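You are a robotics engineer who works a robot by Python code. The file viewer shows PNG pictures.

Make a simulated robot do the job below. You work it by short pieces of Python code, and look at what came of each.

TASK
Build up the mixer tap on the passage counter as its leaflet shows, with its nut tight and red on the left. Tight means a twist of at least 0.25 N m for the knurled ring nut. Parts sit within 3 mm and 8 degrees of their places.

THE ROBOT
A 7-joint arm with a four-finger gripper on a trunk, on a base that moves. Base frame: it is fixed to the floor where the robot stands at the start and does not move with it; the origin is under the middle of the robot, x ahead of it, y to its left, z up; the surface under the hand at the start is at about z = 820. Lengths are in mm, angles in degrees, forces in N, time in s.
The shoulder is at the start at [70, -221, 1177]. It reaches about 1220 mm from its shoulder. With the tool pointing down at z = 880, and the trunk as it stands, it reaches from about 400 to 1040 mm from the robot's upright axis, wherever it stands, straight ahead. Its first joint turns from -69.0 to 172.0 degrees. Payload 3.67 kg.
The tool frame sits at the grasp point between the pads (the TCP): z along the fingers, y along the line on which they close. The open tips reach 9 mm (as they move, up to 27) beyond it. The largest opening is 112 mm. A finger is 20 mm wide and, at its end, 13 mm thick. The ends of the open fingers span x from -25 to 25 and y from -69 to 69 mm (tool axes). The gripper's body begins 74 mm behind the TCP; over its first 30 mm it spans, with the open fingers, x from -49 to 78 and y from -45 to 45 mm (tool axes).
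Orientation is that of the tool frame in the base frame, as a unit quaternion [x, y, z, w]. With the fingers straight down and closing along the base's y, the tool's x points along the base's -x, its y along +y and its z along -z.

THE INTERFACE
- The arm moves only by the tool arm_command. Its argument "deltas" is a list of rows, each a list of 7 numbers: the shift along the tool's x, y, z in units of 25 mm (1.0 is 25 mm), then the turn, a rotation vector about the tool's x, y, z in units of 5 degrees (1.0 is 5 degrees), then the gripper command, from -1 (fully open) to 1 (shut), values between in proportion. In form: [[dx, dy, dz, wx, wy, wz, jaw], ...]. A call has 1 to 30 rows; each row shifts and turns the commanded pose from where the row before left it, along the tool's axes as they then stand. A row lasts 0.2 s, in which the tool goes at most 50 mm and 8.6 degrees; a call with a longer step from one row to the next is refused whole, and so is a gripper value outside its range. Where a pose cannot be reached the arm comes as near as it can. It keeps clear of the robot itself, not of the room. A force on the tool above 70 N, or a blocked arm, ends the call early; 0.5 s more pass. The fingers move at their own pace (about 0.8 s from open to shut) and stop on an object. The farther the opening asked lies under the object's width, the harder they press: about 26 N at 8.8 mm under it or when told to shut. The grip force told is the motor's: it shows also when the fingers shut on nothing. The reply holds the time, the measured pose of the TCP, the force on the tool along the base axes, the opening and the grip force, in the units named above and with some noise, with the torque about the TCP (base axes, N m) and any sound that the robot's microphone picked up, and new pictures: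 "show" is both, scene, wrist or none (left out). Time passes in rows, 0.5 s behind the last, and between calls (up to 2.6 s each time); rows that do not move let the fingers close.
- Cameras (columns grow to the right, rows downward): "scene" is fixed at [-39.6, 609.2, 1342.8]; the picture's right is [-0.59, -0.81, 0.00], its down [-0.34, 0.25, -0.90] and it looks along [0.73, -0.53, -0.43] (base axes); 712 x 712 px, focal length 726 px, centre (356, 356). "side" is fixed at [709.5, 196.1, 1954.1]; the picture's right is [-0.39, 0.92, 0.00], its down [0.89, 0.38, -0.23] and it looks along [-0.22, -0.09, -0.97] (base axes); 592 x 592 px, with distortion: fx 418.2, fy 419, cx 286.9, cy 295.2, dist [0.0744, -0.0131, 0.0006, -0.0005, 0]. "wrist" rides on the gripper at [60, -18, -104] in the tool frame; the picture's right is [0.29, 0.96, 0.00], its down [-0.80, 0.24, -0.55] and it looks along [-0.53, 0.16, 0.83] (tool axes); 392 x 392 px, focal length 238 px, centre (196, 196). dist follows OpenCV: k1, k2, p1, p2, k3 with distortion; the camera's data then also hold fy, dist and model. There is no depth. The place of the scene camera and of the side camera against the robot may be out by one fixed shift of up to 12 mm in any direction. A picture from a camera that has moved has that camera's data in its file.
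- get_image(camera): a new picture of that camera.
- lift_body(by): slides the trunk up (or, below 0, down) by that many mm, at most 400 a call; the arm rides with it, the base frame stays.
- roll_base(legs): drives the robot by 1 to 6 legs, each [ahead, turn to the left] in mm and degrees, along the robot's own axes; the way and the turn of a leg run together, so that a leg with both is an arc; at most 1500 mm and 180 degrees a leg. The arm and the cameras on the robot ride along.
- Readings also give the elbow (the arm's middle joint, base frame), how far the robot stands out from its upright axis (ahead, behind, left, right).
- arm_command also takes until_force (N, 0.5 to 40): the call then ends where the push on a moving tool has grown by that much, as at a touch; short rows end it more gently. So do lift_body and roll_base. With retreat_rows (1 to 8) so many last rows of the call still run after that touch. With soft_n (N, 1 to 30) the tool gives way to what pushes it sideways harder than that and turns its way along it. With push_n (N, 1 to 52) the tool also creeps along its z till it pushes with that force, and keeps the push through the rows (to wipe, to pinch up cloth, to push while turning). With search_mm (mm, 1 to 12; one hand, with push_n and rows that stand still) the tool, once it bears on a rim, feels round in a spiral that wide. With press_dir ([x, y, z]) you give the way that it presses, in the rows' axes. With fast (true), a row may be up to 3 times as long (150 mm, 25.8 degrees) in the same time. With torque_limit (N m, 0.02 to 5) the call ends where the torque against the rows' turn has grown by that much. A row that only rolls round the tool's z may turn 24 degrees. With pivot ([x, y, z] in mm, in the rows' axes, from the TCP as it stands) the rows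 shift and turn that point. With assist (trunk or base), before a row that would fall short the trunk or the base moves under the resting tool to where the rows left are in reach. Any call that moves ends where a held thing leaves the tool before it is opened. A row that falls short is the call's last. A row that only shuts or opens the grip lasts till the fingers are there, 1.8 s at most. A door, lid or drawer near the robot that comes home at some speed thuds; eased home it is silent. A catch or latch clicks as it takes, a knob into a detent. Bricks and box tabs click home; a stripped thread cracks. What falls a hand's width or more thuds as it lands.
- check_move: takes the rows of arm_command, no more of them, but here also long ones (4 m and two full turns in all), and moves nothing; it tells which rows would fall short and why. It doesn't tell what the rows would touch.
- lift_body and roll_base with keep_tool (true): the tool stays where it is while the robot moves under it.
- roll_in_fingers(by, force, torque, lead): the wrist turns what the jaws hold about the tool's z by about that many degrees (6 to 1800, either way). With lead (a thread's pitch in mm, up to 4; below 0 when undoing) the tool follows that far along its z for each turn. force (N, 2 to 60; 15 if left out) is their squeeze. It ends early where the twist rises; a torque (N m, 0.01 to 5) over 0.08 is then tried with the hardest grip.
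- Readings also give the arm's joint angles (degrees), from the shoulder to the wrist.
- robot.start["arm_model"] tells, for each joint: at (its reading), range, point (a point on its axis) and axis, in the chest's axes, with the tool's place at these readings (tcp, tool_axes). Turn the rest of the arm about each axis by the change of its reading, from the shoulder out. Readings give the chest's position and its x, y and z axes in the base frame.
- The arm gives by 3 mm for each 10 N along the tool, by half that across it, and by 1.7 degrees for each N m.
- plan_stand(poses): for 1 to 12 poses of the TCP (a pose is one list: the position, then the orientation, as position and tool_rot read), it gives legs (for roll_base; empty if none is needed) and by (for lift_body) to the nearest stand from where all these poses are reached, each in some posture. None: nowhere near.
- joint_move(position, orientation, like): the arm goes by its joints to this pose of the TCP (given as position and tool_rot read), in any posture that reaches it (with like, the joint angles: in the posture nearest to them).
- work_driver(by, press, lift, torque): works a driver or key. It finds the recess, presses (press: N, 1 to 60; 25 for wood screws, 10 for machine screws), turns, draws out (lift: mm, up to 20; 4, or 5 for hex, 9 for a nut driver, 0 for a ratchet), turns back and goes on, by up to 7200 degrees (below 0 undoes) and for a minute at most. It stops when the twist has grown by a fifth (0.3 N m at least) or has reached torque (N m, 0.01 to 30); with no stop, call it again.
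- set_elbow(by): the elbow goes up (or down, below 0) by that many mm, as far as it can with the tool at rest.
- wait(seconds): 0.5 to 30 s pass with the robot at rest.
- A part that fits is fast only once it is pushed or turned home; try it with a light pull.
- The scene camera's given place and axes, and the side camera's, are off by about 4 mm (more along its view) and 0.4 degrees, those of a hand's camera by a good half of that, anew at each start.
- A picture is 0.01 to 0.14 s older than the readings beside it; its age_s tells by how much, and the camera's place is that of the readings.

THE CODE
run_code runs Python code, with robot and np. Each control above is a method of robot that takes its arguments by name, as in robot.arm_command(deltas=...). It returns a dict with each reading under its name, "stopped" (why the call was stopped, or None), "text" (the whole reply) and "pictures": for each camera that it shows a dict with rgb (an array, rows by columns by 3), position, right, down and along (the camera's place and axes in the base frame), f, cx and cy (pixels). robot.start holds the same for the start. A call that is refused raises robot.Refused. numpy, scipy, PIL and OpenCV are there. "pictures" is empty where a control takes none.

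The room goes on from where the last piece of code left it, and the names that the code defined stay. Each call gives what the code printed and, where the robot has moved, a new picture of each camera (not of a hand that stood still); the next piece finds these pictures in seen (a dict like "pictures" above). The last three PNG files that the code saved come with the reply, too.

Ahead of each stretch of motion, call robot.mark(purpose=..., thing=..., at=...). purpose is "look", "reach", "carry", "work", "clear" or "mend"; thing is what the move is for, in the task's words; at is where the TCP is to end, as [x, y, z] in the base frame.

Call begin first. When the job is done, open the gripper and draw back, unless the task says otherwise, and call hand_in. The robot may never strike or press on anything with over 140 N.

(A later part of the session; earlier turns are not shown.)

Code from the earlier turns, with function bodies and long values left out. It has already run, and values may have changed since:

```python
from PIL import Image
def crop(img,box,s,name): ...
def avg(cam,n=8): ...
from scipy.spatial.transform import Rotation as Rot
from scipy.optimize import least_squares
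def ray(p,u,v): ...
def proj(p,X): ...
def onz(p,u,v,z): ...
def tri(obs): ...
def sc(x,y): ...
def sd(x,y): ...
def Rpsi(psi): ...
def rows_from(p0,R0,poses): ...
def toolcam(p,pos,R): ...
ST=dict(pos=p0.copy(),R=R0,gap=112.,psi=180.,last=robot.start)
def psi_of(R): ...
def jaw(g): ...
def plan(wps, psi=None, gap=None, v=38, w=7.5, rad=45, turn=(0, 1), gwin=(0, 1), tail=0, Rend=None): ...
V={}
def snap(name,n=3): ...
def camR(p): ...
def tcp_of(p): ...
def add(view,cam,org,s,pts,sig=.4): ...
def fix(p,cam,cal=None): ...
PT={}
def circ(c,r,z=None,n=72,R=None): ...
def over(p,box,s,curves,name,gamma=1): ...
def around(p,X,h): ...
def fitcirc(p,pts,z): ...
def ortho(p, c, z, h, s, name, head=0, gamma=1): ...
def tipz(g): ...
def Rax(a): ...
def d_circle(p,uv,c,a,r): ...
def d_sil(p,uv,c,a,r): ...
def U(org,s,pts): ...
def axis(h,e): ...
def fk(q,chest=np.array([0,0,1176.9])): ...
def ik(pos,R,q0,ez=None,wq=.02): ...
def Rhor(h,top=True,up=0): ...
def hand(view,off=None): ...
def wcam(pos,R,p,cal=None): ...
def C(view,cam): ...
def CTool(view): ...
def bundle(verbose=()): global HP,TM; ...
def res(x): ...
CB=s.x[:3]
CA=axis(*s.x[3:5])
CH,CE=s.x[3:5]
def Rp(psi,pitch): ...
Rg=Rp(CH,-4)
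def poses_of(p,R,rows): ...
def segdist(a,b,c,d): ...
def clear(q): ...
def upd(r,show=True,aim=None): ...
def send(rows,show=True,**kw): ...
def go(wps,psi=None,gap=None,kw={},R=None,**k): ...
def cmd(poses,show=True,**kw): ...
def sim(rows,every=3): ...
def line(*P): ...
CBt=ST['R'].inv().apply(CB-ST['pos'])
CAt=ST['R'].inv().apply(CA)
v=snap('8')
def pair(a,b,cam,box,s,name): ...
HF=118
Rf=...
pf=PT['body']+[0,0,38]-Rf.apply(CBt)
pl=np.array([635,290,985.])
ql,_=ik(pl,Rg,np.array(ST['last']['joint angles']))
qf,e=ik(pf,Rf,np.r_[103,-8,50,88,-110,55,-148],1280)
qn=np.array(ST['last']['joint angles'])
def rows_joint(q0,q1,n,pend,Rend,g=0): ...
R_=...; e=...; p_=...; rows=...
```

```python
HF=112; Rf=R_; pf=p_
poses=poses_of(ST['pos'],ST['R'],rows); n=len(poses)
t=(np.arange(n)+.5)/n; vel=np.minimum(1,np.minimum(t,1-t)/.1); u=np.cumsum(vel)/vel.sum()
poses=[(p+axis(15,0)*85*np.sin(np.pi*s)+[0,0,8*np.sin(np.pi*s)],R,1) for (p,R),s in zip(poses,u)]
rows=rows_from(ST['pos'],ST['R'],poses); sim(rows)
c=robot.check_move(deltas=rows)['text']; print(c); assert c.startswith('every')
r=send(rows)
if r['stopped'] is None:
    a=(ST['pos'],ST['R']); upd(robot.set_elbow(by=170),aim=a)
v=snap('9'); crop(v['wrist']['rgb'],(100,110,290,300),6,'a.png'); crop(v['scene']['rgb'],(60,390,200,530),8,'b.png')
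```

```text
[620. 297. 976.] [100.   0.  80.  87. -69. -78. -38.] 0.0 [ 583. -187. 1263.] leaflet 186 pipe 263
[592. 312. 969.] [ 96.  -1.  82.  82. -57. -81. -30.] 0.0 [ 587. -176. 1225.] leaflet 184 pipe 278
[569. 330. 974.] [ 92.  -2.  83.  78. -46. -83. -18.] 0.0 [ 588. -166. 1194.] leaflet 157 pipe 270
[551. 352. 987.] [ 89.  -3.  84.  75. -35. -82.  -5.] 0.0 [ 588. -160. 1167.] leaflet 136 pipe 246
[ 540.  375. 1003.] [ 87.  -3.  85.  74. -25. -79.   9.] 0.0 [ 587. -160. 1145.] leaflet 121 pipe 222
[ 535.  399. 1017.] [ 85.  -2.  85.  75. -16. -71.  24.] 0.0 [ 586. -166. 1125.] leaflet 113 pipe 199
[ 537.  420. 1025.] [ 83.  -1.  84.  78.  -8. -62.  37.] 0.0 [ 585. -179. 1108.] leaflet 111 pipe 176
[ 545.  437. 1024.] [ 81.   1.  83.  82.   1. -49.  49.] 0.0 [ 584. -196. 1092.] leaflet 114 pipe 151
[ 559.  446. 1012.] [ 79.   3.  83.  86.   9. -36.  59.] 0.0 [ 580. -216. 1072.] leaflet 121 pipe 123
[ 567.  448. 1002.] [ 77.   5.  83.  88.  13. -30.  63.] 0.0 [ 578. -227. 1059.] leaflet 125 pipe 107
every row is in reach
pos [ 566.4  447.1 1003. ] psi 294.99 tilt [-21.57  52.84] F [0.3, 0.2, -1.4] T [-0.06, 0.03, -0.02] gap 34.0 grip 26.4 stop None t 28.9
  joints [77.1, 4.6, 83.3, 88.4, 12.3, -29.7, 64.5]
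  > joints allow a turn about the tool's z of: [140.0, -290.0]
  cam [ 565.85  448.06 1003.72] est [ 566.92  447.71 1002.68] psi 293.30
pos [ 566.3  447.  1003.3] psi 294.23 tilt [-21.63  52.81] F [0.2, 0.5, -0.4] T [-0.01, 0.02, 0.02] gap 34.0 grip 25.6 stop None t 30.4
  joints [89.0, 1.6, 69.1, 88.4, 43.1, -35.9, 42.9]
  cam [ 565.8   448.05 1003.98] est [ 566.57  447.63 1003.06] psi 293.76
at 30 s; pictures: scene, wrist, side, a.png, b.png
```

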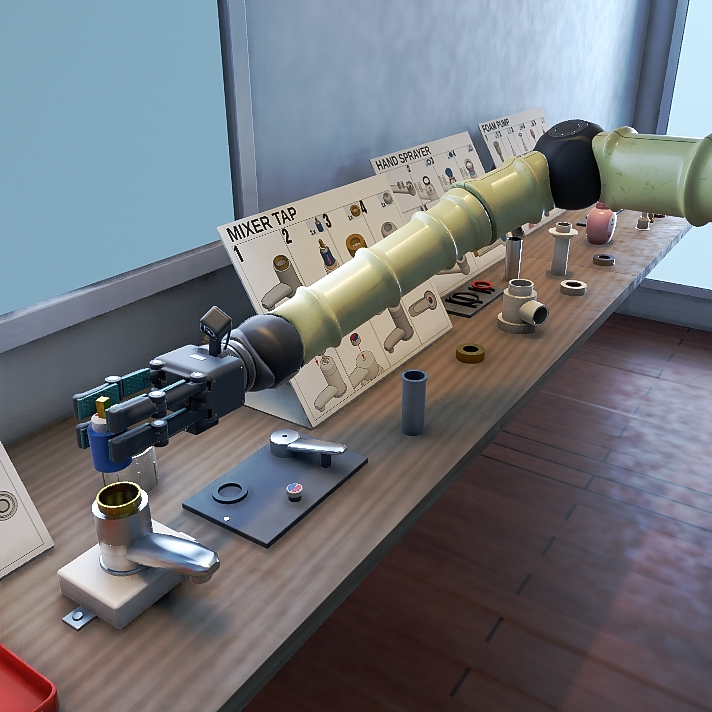

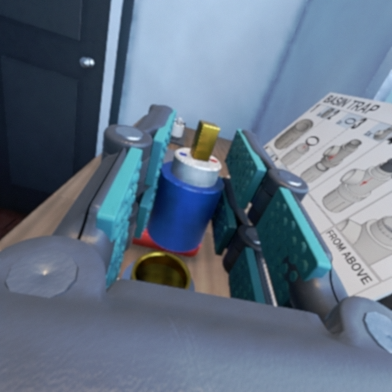

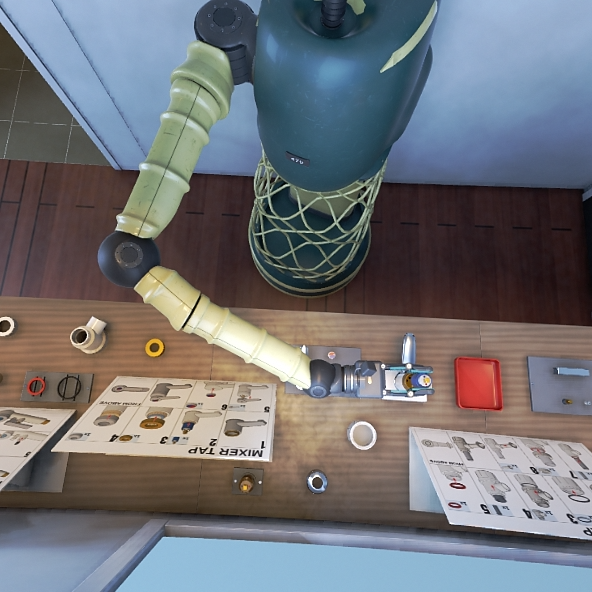

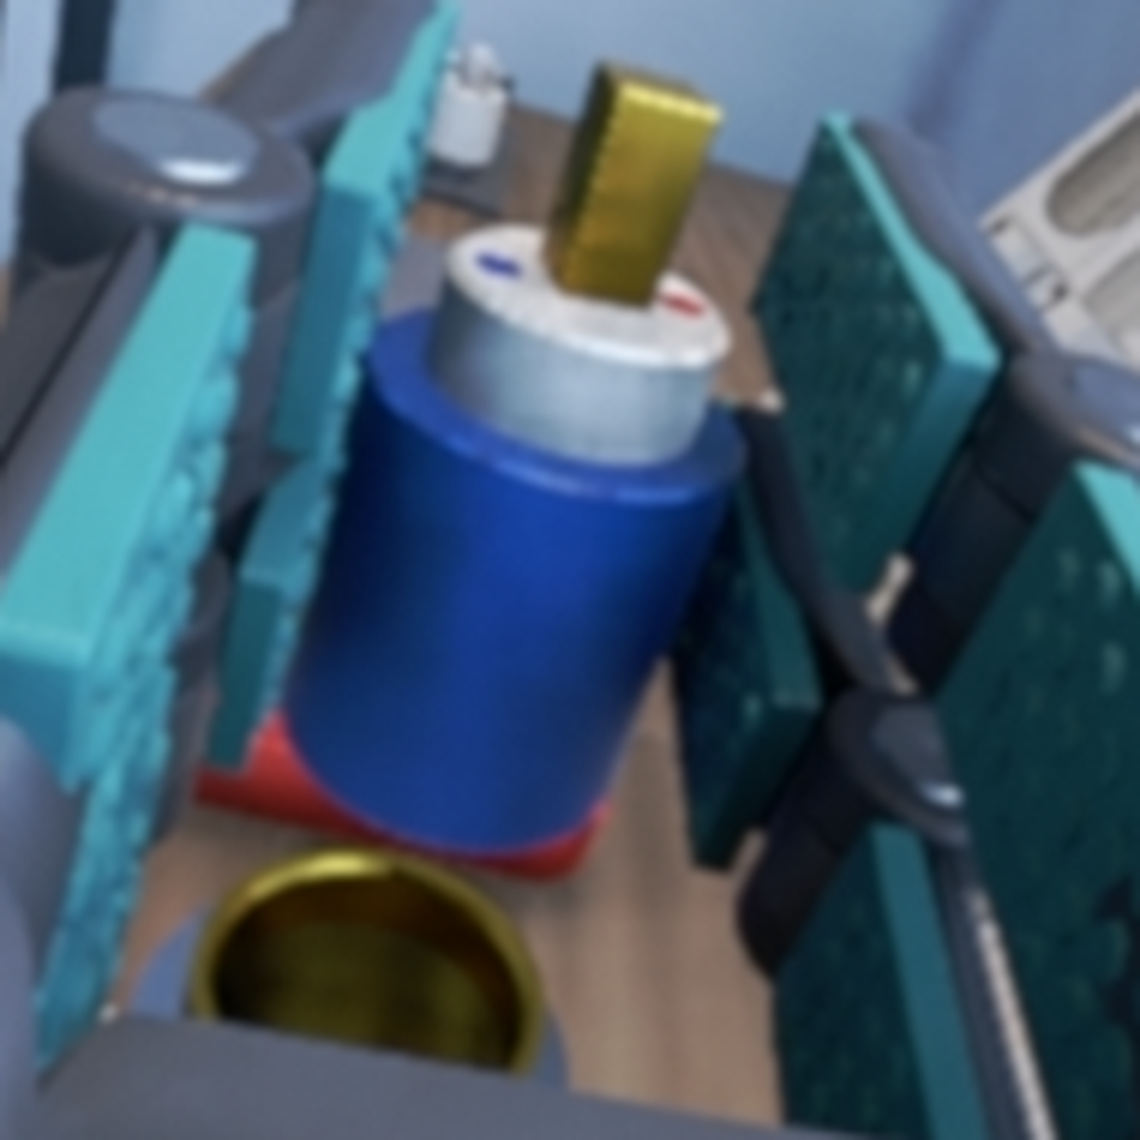

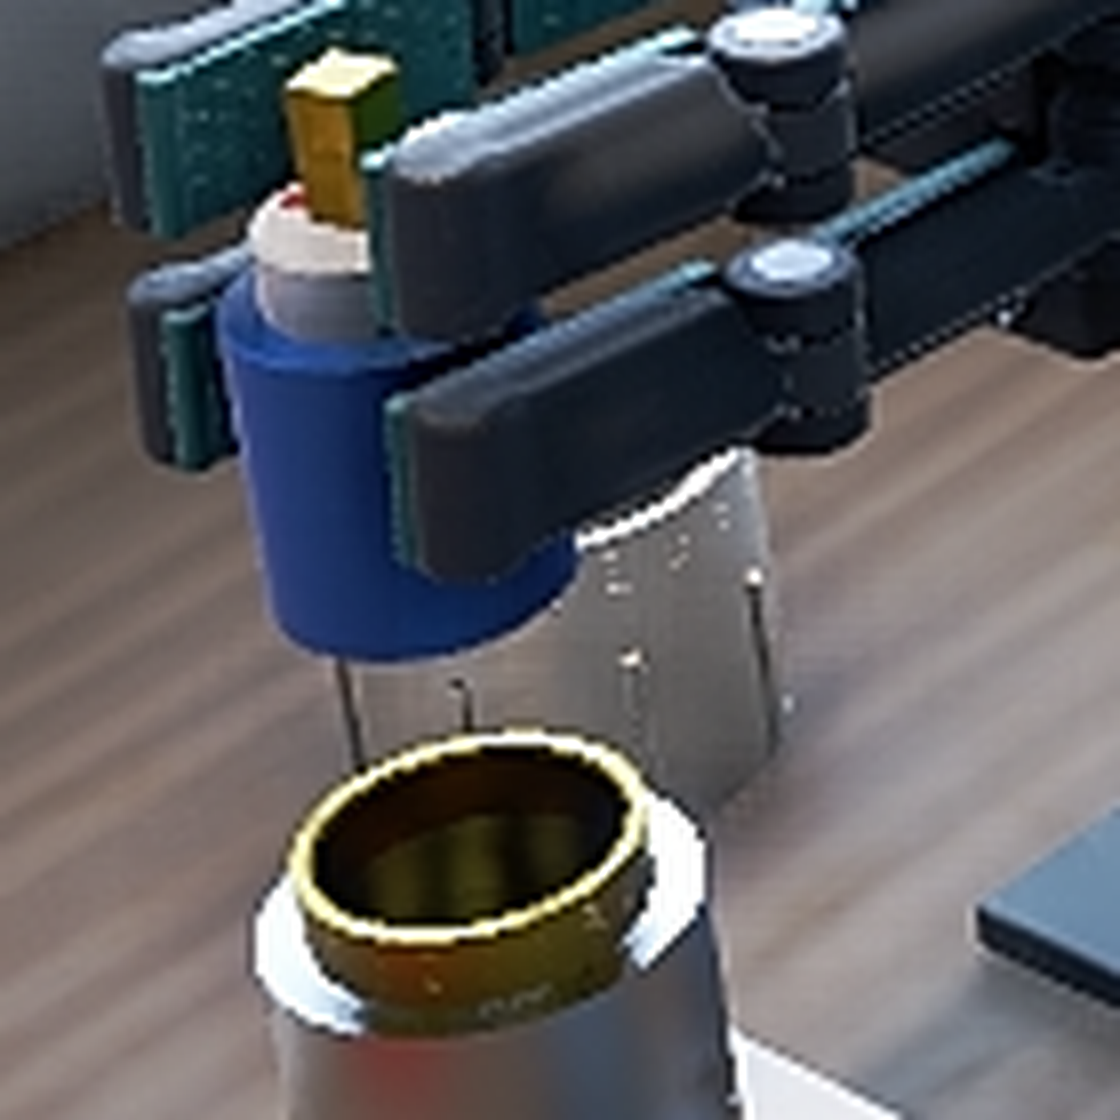

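```python
add('9','scene',(60,390),8,{('kn',1,-1):(783,30),('tip',2,1):(160,78),('tip',1,1):(172,238),('tip',-1,1):(186,316),('tip',-2,1):(200,470),'stem9':(343,74)},.5)
add('9','wrist',(100,110),6,{('tip',2,1):(826,120),('tip',1,1):(748,310),'stem9':(658,88)},.7)
bundle(('body','stem9'))
W=C('9','wrist');S=C('9','scene'); ow=((100,110),6); os_=((60,390),8)
sb=U(*os_,[(290,636),(330,656),(380,661),(440,655),(500,635),(550,603),(572,580)]); ss=U(*os_,[(245,480),(264,590)]); st=U(*os_,[(218,315),(235,345),(290,369),(340,370),(390,364)])
wb=U(*ow,[(305,765),(345,810),(400,838),(460,852),(520,848),(570,830),(597,806)]); ws=U(*ow,[(612,775),(658,668),(287,700)]); wt=U(*ow,[(378,385),(430,434),(500,468),(590,491),(680,492),(735,465)])
wn=U(*ow,[(445,260),(470,232),(520,225),(690,284),(728,325),(715,358),(660,367),(590,358),(520,332),(465,297)])
def res(x):
    B=x[:3];a=np.r_[np.radians(x[3:5]),1];a/=np.linalg.norm(a);L,r,Ln,rn=x[5:]
    return [*[d_circle(S,u,B,a,r) for u in sb],*[d_sil(S,u,B,a,r) for u in ss],*[d_circle(S,u,B+L*a,a,r) for u in st],*[d_circle(W,u,B,a,r) for u in wb],*[d_sil(W,u,B,a,r) for u in ws],*[d_circle(W,u,B+L*a,a,r) for u in wt],*[d_circle(W,u,B+Ln*a,a,rn) for u in wn],*np.cross(PT['stem9']-B,a)*2]
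s=least_squares(res,[562,460,963,0,0,40,17.5,50,13]); print('cart',s.x,np.std(s.fun)); cart=s.x
print('expected',hand('9')[0]+hand('9')[1].apply(CBt),np.degrees(hand('9')[1].apply(CAt)))
# mouth: middle of the bright rim
sm=U(*os_,[(301,880),(320,832),(370,785),(440,750),(520,738),(590,750),(635,795),(620,850),(570,895),(490,928),(410,937),(335,920)])
wm=U(*ow,[(200,990),(218,930),(262,885),(340,861),(410,872),(470,908),(515,965),(530,1020),(520,1060)])
s=least_squares(lambda x:[*[d_circle(S,u,x[:3],[0,0,1],x[3]) for u in sm],*[d_circle(W,u,x[:3],[0,0,1],x[3]) for u in wm]],[*PT['body'],19.3]); print('mouth',s.x,np.std(s.fun)); mouth=s.x
Ra=Rax(np.r_[np.radians(cart[3:5]),1])
cs=[circ(cart[:3],17.5,R=Ra),circ(mouth[:3],18),circ(mouth[:3],20.5),circ(mouth[:3]-[0,0,10],26)]
over(W,(100,200,230,300),9,cs,'a.png'); over(S,(80,450,160,530),13,cs,'b.png')
```

```text
rms 0.72 {'scene': array([-1.27, -1.91,  0.81, -0.15, -0.43,  0.18]), 'side': array([-8.45, -7.32, -4.99, -0.54,  0.19,  0.18]), 'wrist': array([0.8 , 0.86, 5.67, 0.09, 0.03, 0.26])}
hand [  5.39  24.48   0.57  45.03  25.46  13.37  48.56  25.84  28.42 -79.05  25.    55.68]
{'0': array([ 0.09,  0.22, -0.2 ]), '1': array([0.59, 0.59, 0.03]), '2': array([ 0.22, -1.1 ,  0.43]), '3': array([-0.32, -1.11, -0.35]), '5': array([-0.36,  0.79,  0.38]), '6': array([-0.01,  0.24,  0.06]), '9': array([-0.18,  0.19, -0.43])}
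body [562.45 459.76 925.55] [1.18 0.68 1.17]
stem9 [ 561.53  458.9  1030.36] [0.99 0.79 0.7 ]
big [(('1', 'wrist', ('top', 1, 1)), array([-2.9, -0.9])), (('1', 'wrist', ('top', -2, 1)), array([-2.8,  0.2])), (('1', 'wrist', ('kn', 1, 1)), array([ 0.8, -4.5])), (('2', 'wrist', ('top', -2, 1)), array([-2.7,  0.5]))]
cart [560.6  460.25 963.34   0.56  -1.23  39.02  16.99  48.91  13.06] 0.40722881962573837
expected [560.19 460.35 963.95] [ 0.11  0.09 57.3 ]
mouth [560.66 459.61 926.76  18.93] 0.5472886432376182
at 30 s; pictures: a.png, b.png
```

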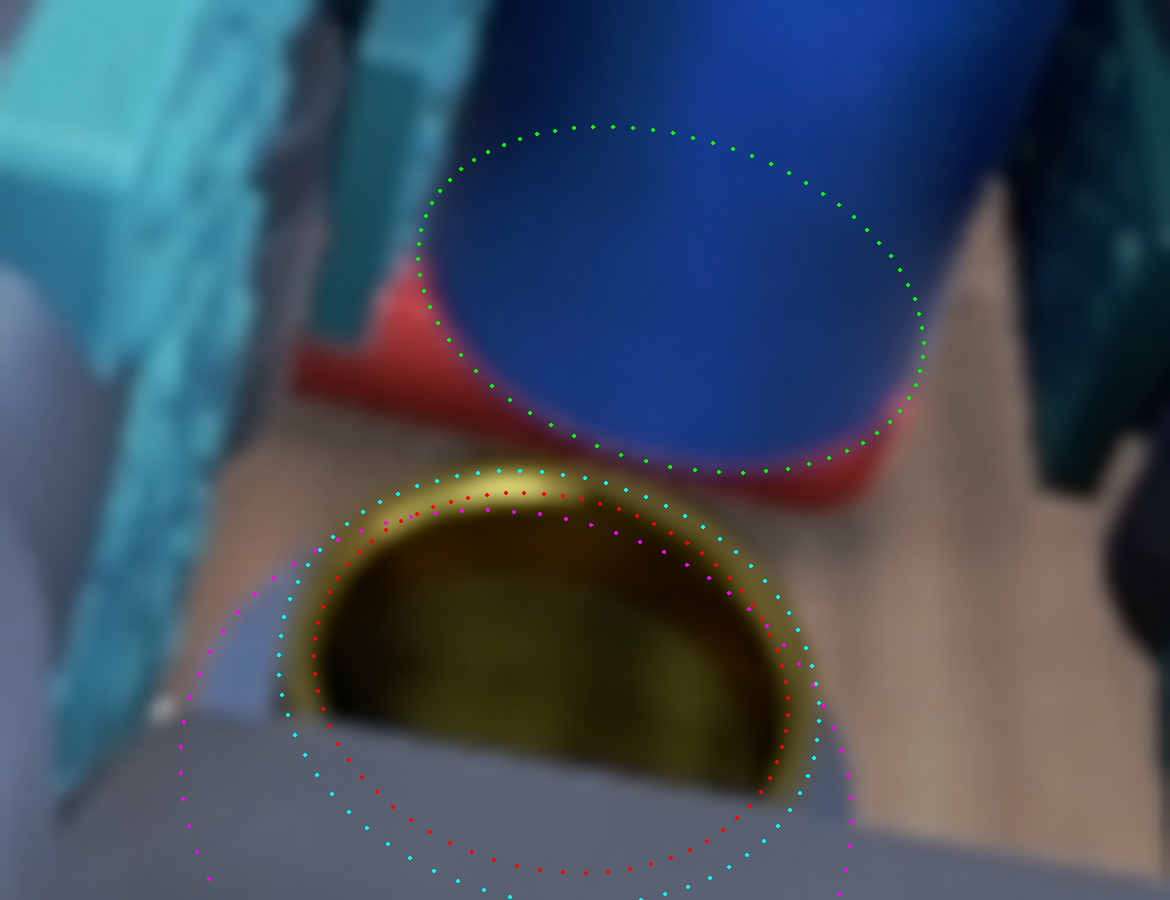

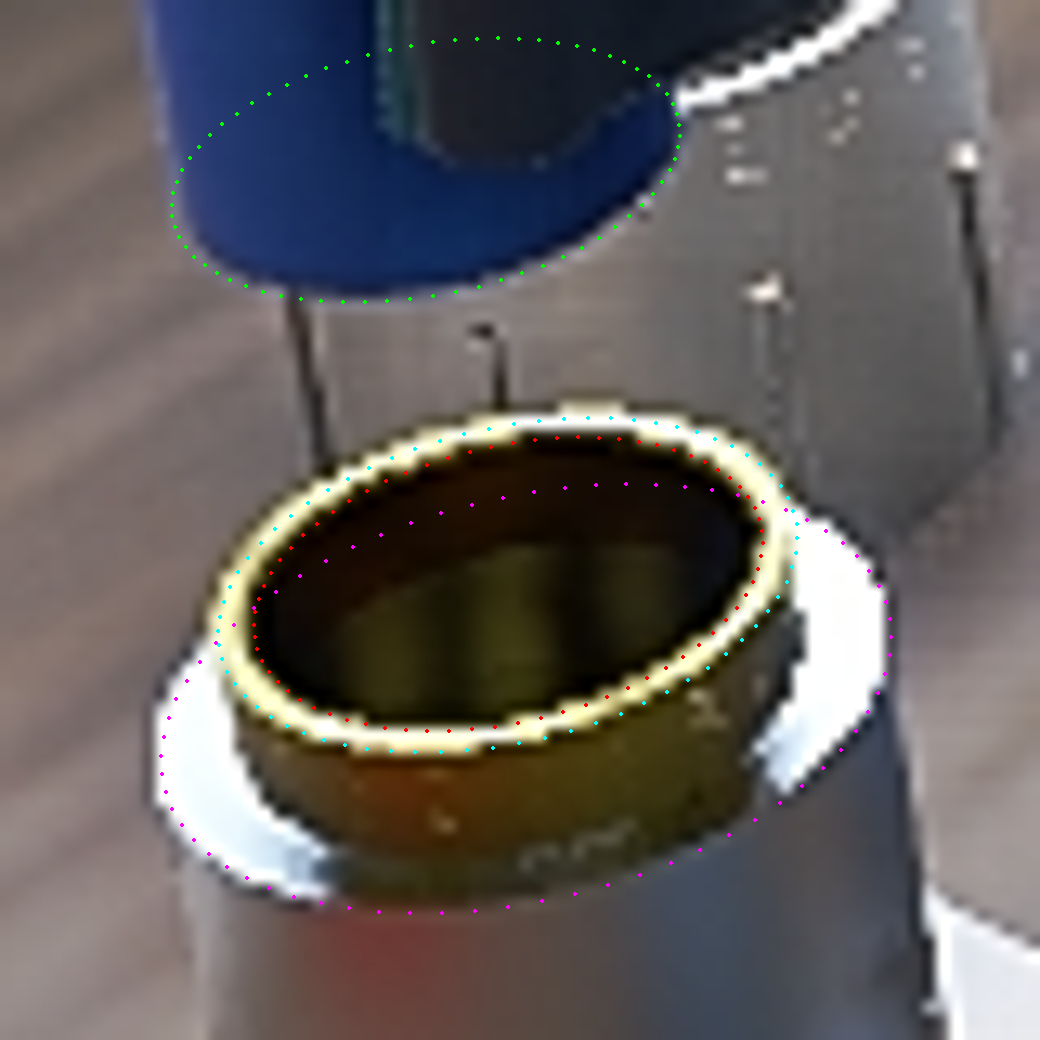

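```python
hp,hR=hand('9'); CBt=hR.inv().apply(cart[:3]-hp)
B0=ST['pos']+ST['R'].apply(CBt); d=np.array([560.8,460.0,926.0])-cart[:3]
Rc=Rot.from_rotvec(np.radians([-0.7,-0.35,0]))
print(np.degrees(Rc.apply(np.r_[np.radians(cart[3:5]),1])))
R1=Rc*ST['R']; poses=[]
for h in [35,31,26,21,16,11,7,4,2,.8,-.4,-1.6,-3,-5,-7.5,-10,-12,-13]:
    poses.append((B0+d+[0,0,h]-R1.apply(CBt),R1,0))
z0=ST['pos'][2]
cmd(poses,until_force=4); print('went down',z0-ST['pos'][2])
v=snap('10'); crop(v['wrist']['rgb'],(100,110,290,300),6,'a.png'); crop(v['scene']['rgb'],(70,430,170,530),11,'b.png')
```

```text
[ 0.21 -0.53 57.31]
pos [567.4 447.9 953.7] psi 295.55 tilt [-21.64  52.89] F [-0.6, 0.2, -0.5] T [-0.02, 0.0, 0.01] gap 34.0 grip 26.2 stop None t 34.4
  joints [86.1, 0.7, 67.0, 86.0, 41.7, -37.1, 41.5]
  > joints allow a turn about the tool's z of: [140.0, -280.0]
  cam [566.32 448.56 953.  ] est [566.66 448.02 953.08] psi 294.20
went down 49.986126336415055
at 34 s; pictures: scene, wrist, side, a.png, b.png
```

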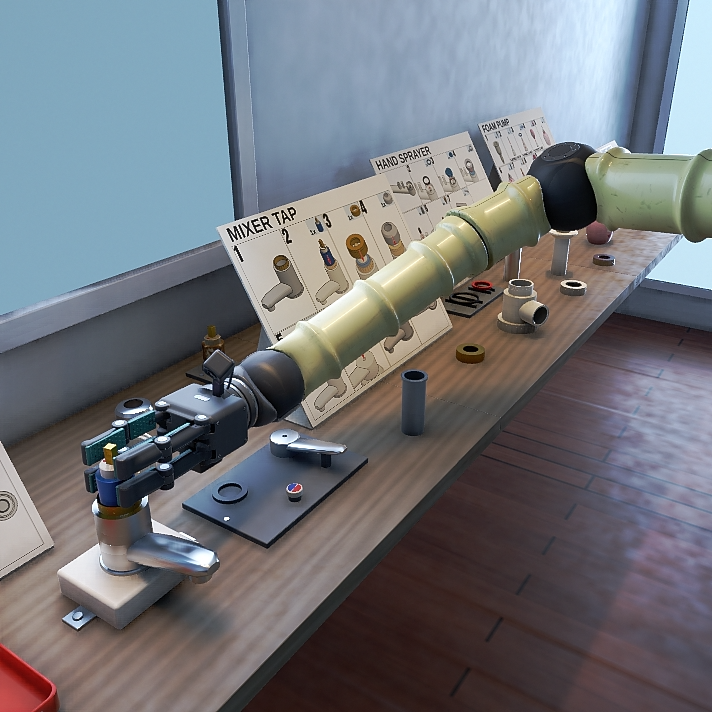

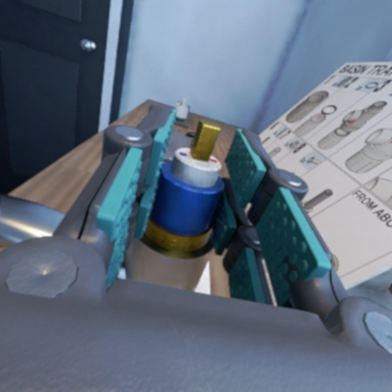

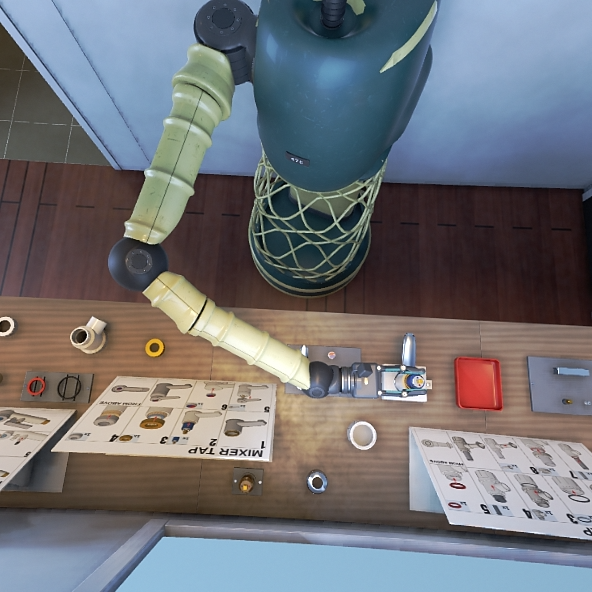

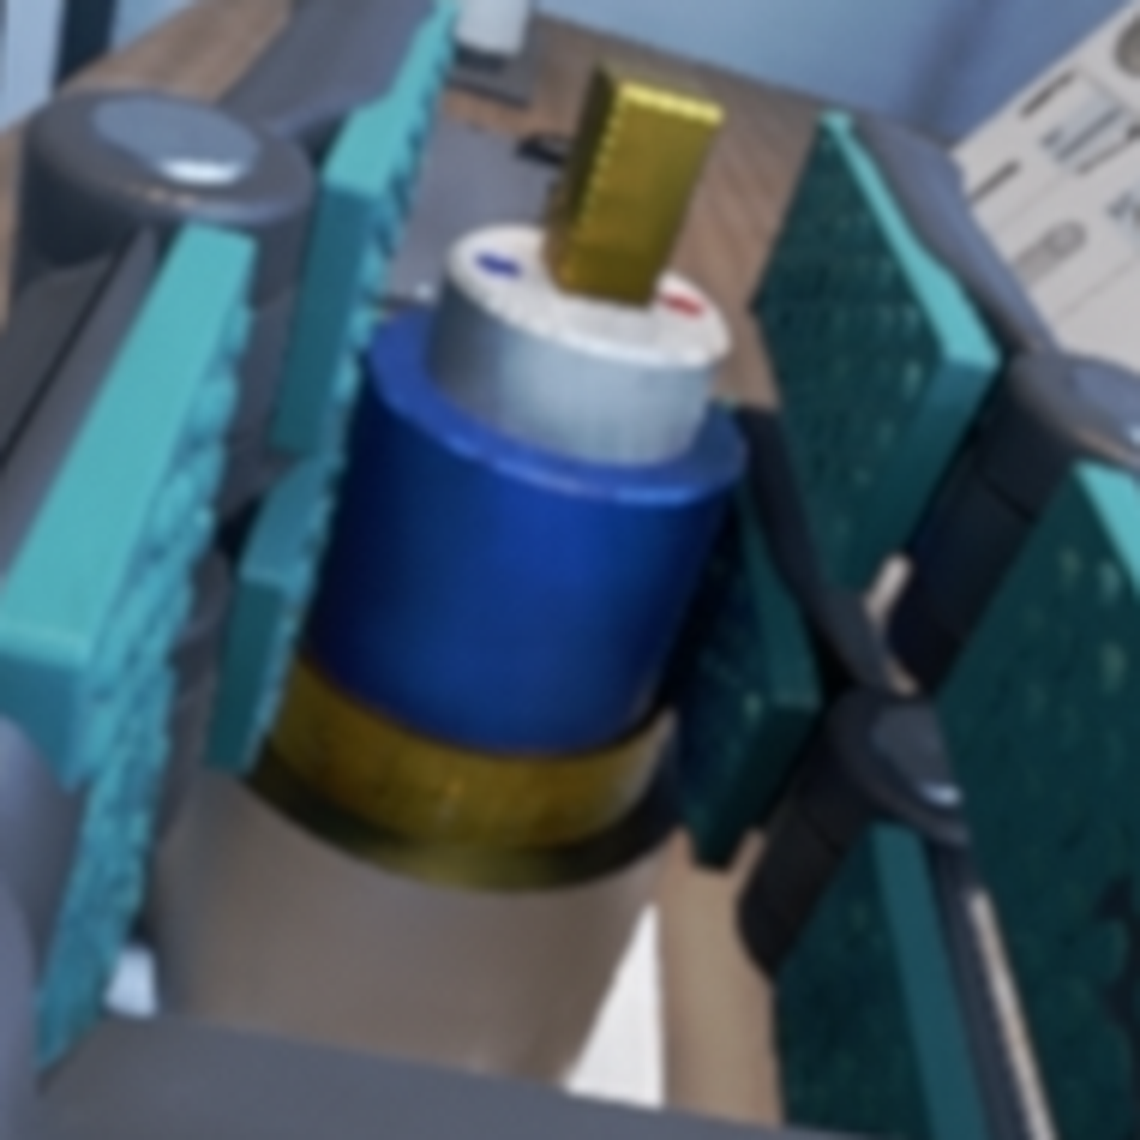

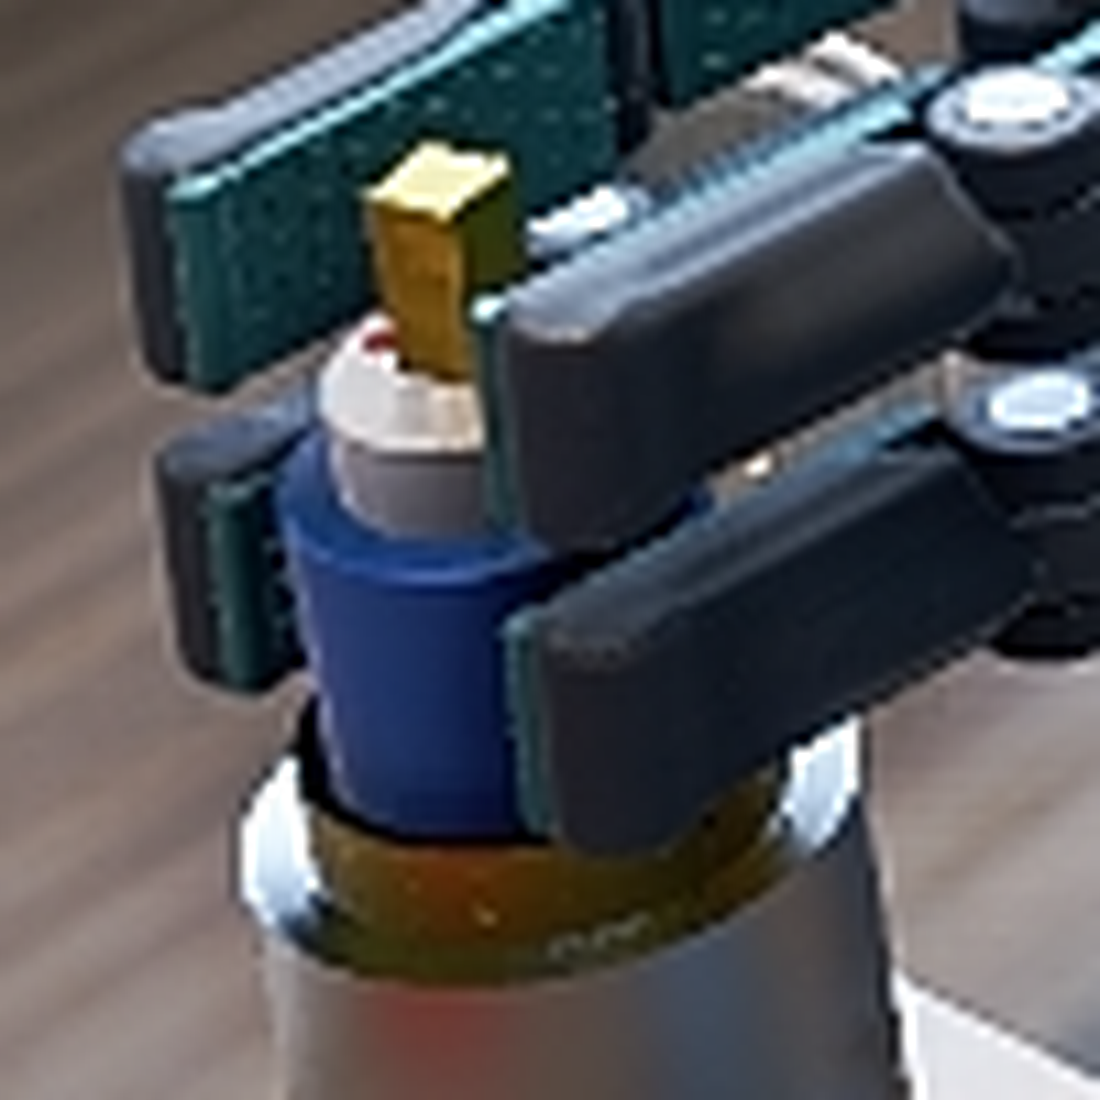

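```python
from scipy.spatial.transform import Slerp
TAP=np.array([560.8,460.0,926.0])
def prof(n,k=3.):
    t=(np.arange(n)+.5)/n; vel=np.minimum(1,np.minimum(t,1-t)/min(.5,k/n)); return np.cumsum(vel)/vel.sum()
def mk(psi,n=20):
    R1=Rpsi(psi); sl=Slerp([0,1],Rot.concatenate([ST['R'],R1])); p0_=ST['pos']; p1=TAP+[0,0,80]; poses=[]
    for s in prof(n):
        a=np.clip((s-.08)/.92,0,1); p=p0_*(1-a)+p1*a; p[2]=p0_[2]+(p1[2]-p0_[2])*(1-(1-min(1,s*1.6))**2)+6*np.sin(np.pi*s)
        poses.append((p,sl(a),jaw(44)))
    return rows_from(ST['pos'],ST['R'],poses)
for psi in (135,165):
    rows=mk(psi); print(psi,np.linalg.norm(np.array(rows)[:,3:6],axis=1).max()*5); q=sim(rows,4)
    for p,a in [(TAP+[0,0,35],psi),(TAP+[0,0,35],psi+40),(TAP+[0,0,35],psi+80)]:
        q,e=ik(p,Rpsi(a),q); print(q.round(0),fk(q)[0][3].round(0),clear(q))
for ez in (1300,1250,1200,1150,1100):
    q,e=ik(TAP+[0,0,35],Rpsi(200),q,ez); print(q.round(0),fk(q)[0][3].round(0),clear(q))
for ez in (1350,1300,1250,1200):
    q,e=ik(PT['dome']+[0,0,5],Rpsi(200),q,ez); print('dome',round(e,1),q.round(0),fk(q)[0][3].round(0),clear(q))
```

```text
135 6.158314972894486
[566. 449. 978.] [ 93.  -0.  65.  88.  41. -35.  46.] 0.0 [ 590. -186. 1189.] leaflet 128 pipe 163
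[ 565.  452. 1004.] [114.  -9.  53.  88.  36. -34.  60.] 0.0 [ 543. -111. 1366.] leaflet 185 pipe 297
[ 563.  455. 1012.] [132. -22.  44.  84.  29. -40.  74.] 0.0 [ 440.   -1. 1471.] leaflet 257 pipe 397
[ 562.  458. 1009.] [128. -23.  55.  79. -21. -49. 112.] 0.0 [ 449.   10. 1450.] leaflet 339 pipe 431
[ 561.  460. 1006.] [119. -23.  67.  74. -52. -68. 129.] 0.0 [ 484.   13. 1389.] leaflet 351 pipe 432
[114. -23.  67.  75. -58. -67. 131.] [ 502.   13. 1352.] leaflet 341 pipe 423
[110. -22.  70.  75. -63. -70.  93.] [ 516.    3. 1328.] leaflet 330 pipe 405
[107. -21.  74.  75. -68. -73.  55.] [ 526.   -4. 1306.] leaflet 320 pipe 387
165 6.708254551030951
[566. 449. 978.] [ 93.  -1.  64.  87.  40. -37.  45.] 0.0 [ 590. -182. 1190.] leaflet 124 pipe 165
[ 565.  452. 1004.] [112. -10.  54.  84.  30. -42.  56.] 0.0 [ 548. -105. 1350.] leaflet 172 pipe 299
[ 563.  455. 1012.] [127. -21.  46.  80.  20. -48.  62.] 0.0 [ 465.  -10. 1444.] leaflet 246 pipe 403
[ 562.  458. 1009.] [126. -23.  56.  76. -21. -54.  86.] 0.0 [ 459.   10. 1436.] leaflet 337 pipe 431
[ 561.  460. 1006.] [119. -23.  67.  74. -52. -68.  99.] 0.0 [ 484.   13. 1390.] leaflet 351 pipe 432
[114. -23.  67.  75. -58. -67. 101.] [ 502.   13. 1352.] leaflet 341 pipe 423
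[110. -22.  70.  75. -63. -70.  63.] [ 516.    3. 1328.] leaflet 330 pipe 405
[107. -21.  74.  75. -68. -73.  25.] [ 526.   -4. 1306.] leaflet 320 pipe 387
[106. -21.  74.  75. -69. -74.  70.] [ 528.   -6. 1300.] leaflet 318 pipe 383
[ 99. -19.  81.  75. -78. -81.  72.] [ 544.  -16. 1250.] leaflet 298 pipe 340
[ 93. -19.  88.  75. -86. -88.  73.] [ 551.  -21. 1200.] leaflet 281 pipe 297
[ 86. -19.  94.  75. -95. -94.  73.] [ 550.  -20. 1150.] leaflet 266 pipe 254
[  80.  -19.  101.   75. -103. -101.   72.] [ 542.  -14. 1100.] leaflet 254 pipe 211
dome 14.5 [101. -23.  40.  42. -38. -63.  28.] [ 536.    4. 1242.] leaflet 71 pipe 304
dome 10.7 [100. -23.  42.  39. -41. -66.  28.] [ 537.    5. 1228.] leaflet 69 pipe 297
dome 6.5 [ 97. -23.  46.  36. -46. -69.  28.] [ 538.    6. 1212.] leaflet 68 pipe 287
dome 2.0 [ 94. -23.  52.  32. -53. -73.  28.] [ 538.    8. 1191.] leaflet 65 pipe 270
at 34 s; pictures: none, as the robot has not moved
```

```python
_fk=fk
CH_=dict(p=np.array(ST['last']['chest position']),h=0.)
def fk(q):
    P,T=_fk(q,np.zeros(3)); R=Rot.from_euler('z',CH_['h'],degrees=True); return R.apply(P)+CH_['p'],R.apply(T)
print(ST['last']['stands out'],'wall',[onz(C('0','side'),u,v,0)@axis(20.2,0) for u,v in((125,170),(400,183),(580,190))])
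for H in (22,30):
    CH_['h']=0; q=np.array(ST['last']['joint angles']); p1=ST['pos']+[0,0,50]; q,e=ik(p1,ST['R'],q)
    for h in np.linspace(0,H,7)[1:]:
        CH_['h']=h; q,e=ik(p1,ST['R'],q)
    print(H,q.round(0),fk(q)[0][3].round(0),clear(q))
    def run(q,pa,Ra,pb,Rb,n=8,lab=''):
        sl=Slerp([0,1],Rot.concatenate([Ra,Rb]))
        for t in np.linspace(0,1,n+1)[1:]: q,e=ik(np.array(pa)*(1-t)+np.array(pb)*t,sl(t),q)
        print(' ',lab,round(e,1),q.round(0),fk(q)[0][3].round(0),clear(q)); return q
    seq=[(p1,ST['R'],''),(TAP+[0,0,80],Rpsi(150),'over'),(TAP+[0,0,35],Rpsi(150),'grip'),(TAP+[0,0,35],Rpsi(228),'turn'),(PT['nut']+[0,0,12],Rpsi(200),'nut'),(TAP+[0,0,25],Rpsi(260),'tap'),(TAP+[0,0,25],Rpsi(150),'tap'),(PT['dome']+[0,0,5],Rpsi(200),'dome'),(TAP+[0,0,25],Rpsi(200),'tap'),(PT['lever']+[0,0,5],Rpsi(200),'lever'),(PT['btn']+[0,0,15],Rpsi(300),'btn')]
    for a,b_ in zip(seq[:-1],seq[1:]): q=run(q,a[0],a[1],b_[0],b_[1],lab=b_[2])
CH_['h']=0
```

```text
[716.0, 280.0, 486.0, 300.0] wall [np.float64(-336.0344756158131), np.float64(-337.7617506901889), np.float64(-329.51216857610086)]
22 [ 87.  29.  72. 103.  47. -27.  34.] [ 667. -212. 1141.] leaflet 121 pipe 149
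  over 0.0 [142. -23.  27.  89.  -1. -47.  88.] [ 360.  142. 1528.] leaflet 351 pipe 432
  grip 0.0 [138. -23.  28.  90.  -4. -43.  90.] [ 382.  151. 1506.] leaflet 345 pipe 424
  turn 0.0 [130. -12.  40.  90. -32. -48.  32.] [ 475.   91. 1480.] leaflet 345 pipe 424
  nut 0.0 [140.  31.  -6. 115. -47. -26.  21.] [ 542. -312. 1492.] leaflet 128 pipe 254
  tap 0.0 [126.  -8.  44.  90. -41. -50.   6.] [ 507.   75. 1457.] leaflet 344 pipe 423
  tap 0.0 [137. -23.  28.  90.  -5. -43.  91.] [ 387.  153. 1500.] leaflet 344 pipe 423
  dome 0.0 [111.  -2.  25.  62. -28. -54.  30.] [ 597.   37. 1329.] leaflet 85 pipe 366
  tap 0.0 [133. -16.  35.  90. -22. -45.  53.] [ 441.  118. 1490.] leaflet 344 pipe 423
  lever 0.0 [130.  -0.  19. 106. -31. -29.  43.] [ 534.   -6. 1483.] leaflet 73 pipe 181
  btn 0.0 [125.   6.  36. 112. -62. -38. -24.] [ 573.  -48. 1450.] leaflet 169 pipe 222
30 [ 85.  40.  74. 107.  49. -25.  31.] [ 688. -213. 1134.] leaflet 118 pipe 149
  over 0.0 [144. -23.  17.  95.  11. -45.  79.] [ 329.  180. 1543.] leaflet 351 pipe 432
  grip 0.0 [141. -23.  17.  95.   9. -41.  81.] [ 349.  192. 1522.] leaflet 345 pipe 424
  turn 0.0 [135. -10.  29.  95. -21. -42.  25.] [ 449.  129. 1514.] leaflet 345 pipe 424
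  nut 0.0 [144.  31. -20. 119. -36. -20.  10.] [ 558. -258. 1512.] leaflet 128 pipe 254
  tap 0.0 [131.  -6.  34.  95. -32. -44.   1.] [ 488.  110. 1494.] leaflet 344 pipe 423
  tap 0.0 [140. -23.  17.  95.   9. -40.  81.] [ 354.  194. 1517.] leaflet 344 pipe 423
  dome 0.0 [115.   2.  13.  69. -17. -48.  25.] [ 597.   76. 1369.] leaflet 97 pipe 387
  tap 0.0 [137. -15.  24.  95.  -9. -40.  45.] [ 413.  157. 1516.] leaflet 344 pipe 423
  lever 0.0 [133.   1.   9. 111. -19. -23.  33.] [ 524.   45. 1504.] leaflet 73 pipe 181
  btn 0.0 [130.   8.  26. 117. -56. -30. -26.] [ 558.    5. 1487.] leaflet 169 pipe 222
at 34 s; pictures: none, as the robot has not moved
```

```python
for H in (28,):
  for psi in (212,240):
    CH_['h']=0; q=np.array(ST['last']['joint angles']); p1=ST['pos']+[0,0,50]; q,e=ik(p1,ST['R'],q)
    for h in np.linspace(0,H,7)[1:]:
        CH_['h']=h; q,e=ik(p1,ST['R'],q)
    print(H,psi,q.round(0),np.degrees((ST['R'].inv()*Rpsi(psi)).magnitude()))
    sl=Slerp([0,1],Rot.concatenate([ST['R'],Rpsi(psi)]))
    seq=[(p1,ST['R'],'')]+[(TAP+[0,0,80],sl(t),'way') for t in (.2,.4,.6,.8,1)]+[(TAP+[0,0,35],Rpsi(psi),'grip'),(TAP+[0,0,35],Rpsi(psi+78),'turn'),(PT['nut']+[0,0,12],Rpsi(200),'nut'),(TAP+[0,0,25],Rpsi(280),'tap'),(TAP+[0,0,25],Rpsi(180),'tap'),(PT['dome']+[0,0,5],Rpsi(200),'dome'),(TAP+[0,0,25],Rpsi(200),'tap')]
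    for a,b_ in zip(seq[:-1],seq[1:]): q=run(q,a[0],a[1],b_[0],b_[1],n=5,lab=b_[2])
CH_['h']=0
```

```text
28 212 [ 86.  37.  73. 106.  48. -25.  32.] 128.06680238838325
  way 0.0 [104.  29.  56. 100.  31. -35.  42.] [ 679. -142. 1271.] leaflet 127 pipe 253
  way 0.0 [115.  19.  46.  95.  17. -44.  45.] [ 643.  -75. 1369.] leaflet 164 pipe 342
  way 0.0 [124.   9.  40.  92.   5. -49.  44.] [ 588.   -9. 1441.] leaflet 237 pipe 419
  way 0.0 [131.  -1.  35.  91.  -6. -50.  41.] [ 517.   54. 1496.] leaflet 321 pipe 432
  way 0.0 [138. -11.  31.  93. -17. -46.  39.] [ 427.  113. 1534.] leaflet 351 pipe 432
  grip 0.0 [135. -13.  29.  94. -18. -43.  39.] [ 436.  132. 1512.] leaflet 345 pipe 424
  turn 0.0 [127.  -2.  42.  94. -43. -50. -22.] [ 526.   75. 1470.] leaflet 345 pipe 424
  nut 0.0 [143.  30. -17. 118. -36. -21.  10.] [ 555. -261. 1511.] leaflet 128 pipe 254
  tap 0.0 [129.  -5.  38.  94. -37. -47. -15.] [ 505.   93. 1479.] leaflet 344 pipe 423
  tap 0.0 [138. -20.  22.  94.  -1. -40.  58.] [ 381.  172. 1514.] leaflet 344 pipe 423
  dome 0.0 [115.  -1.  13.  68. -15. -49.  24.] [ 589.   78. 1363.] leaflet 97 pipe 385
  tap 0.0 [137. -17.  25.  94.  -8. -41.  43.] [ 404.  157. 1513.] leaflet 344 pipe 423
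28 240 [ 86.  37.  73. 106.  48. -25.  32.] 145.2329249027357
  way 0.0 [102.  28.  58.  97.  28. -41.  40.] [ 681. -136. 1256.] leaflet 114 pipe 251
  way 0.0 [111.  20.  50.  90.  12. -52.  38.] [ 655.  -71. 1335.] leaflet 147 pipe 338
  way 0.0 [118.  11.  45.  87.  -2. -58.  32.] [ 613.  -12. 1400.] leaflet 224 pipe 414
  way 0.0 [126.   3.  42.  88. -16. -57.  25.] [ 556.   38. 1460.] leaflet 313 pipe 432
  way 0.0 [134.  -5.  38.  93. -31. -50.  21.] [ 479.   82. 1515.] leaflet 351 pipe 432
  grip 0.0 [131.  -7.  36.  94. -32. -46.  21.] [ 486.  100. 1493.] leaflet 345 pipe 424
  turn 0.0 [123.   3.  49.  94. -52. -55. -44.] [ 563.   52. 1438.] leaflet 345 pipe 424
  nut 0.0 [143.  32. -16. 118. -41. -22.  14.] [ 553. -277. 1507.] leaflet 128 pipe 254
  tap 0.0 [128.  -3.  40.  94. -40. -48. -13.] [ 518.   85. 1472.] leaflet 344 pipe 423
  tap 0.0 [137. -19.  24.  94.  -5. -41.  61.] [ 395.  163. 1513.] leaflet 344 pipe 423
  dome 0.0 [114.   1.  15.  68. -19. -49.  26.] [ 596.   68. 1360.] leaflet 95 pipe 383
  tap 0.0 [136. -16.  26.  94. -12. -41.  47.] [ 418.  149. 1511.] leaflet 344 pipe 423
at 34 s; pictures: none, as the robot has not moved
```

```python
robot.mark(purpose='mend',thing='blue cartridge, let slide into the tap body',at=[float(x) for x in ST['pos']+[0,0,55]])
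p=ST['pos'].copy();R=ST['R']
cmd([(p,R,38),(p,R,38),(p,R,44)]+[(p+[0,0,55*s],R,44) for s in prof(6)])
v=snap('11'); crop(v['wrist']['rgb'],(100,110,290,300),6,'a.png'); crop(v['scene']['rgb'],(70,430,170,530),11,'b.png')
```

```text
pos [ 566.6  447.6 1007.5] psi 294.95 tilt [-21.6   52.91] F [0.1, -0.3, 0.1] T [0.0, 0.0, 0.01] gap 43.6 grip 0.0 stop None t 36.7
  joints [90.1, 1.6, 68.8, 88.7, 43.2, -35.3, 43.7]
  > joints allow a turn about the tool's z of: [140.0, -290.0]
  cam [ 566.36  449.44 1009.24] est [ 566.59  448.22 1008.19] psi 294.78
at 37 s; pictures: scene, wrist, side, a.png, b.png
```

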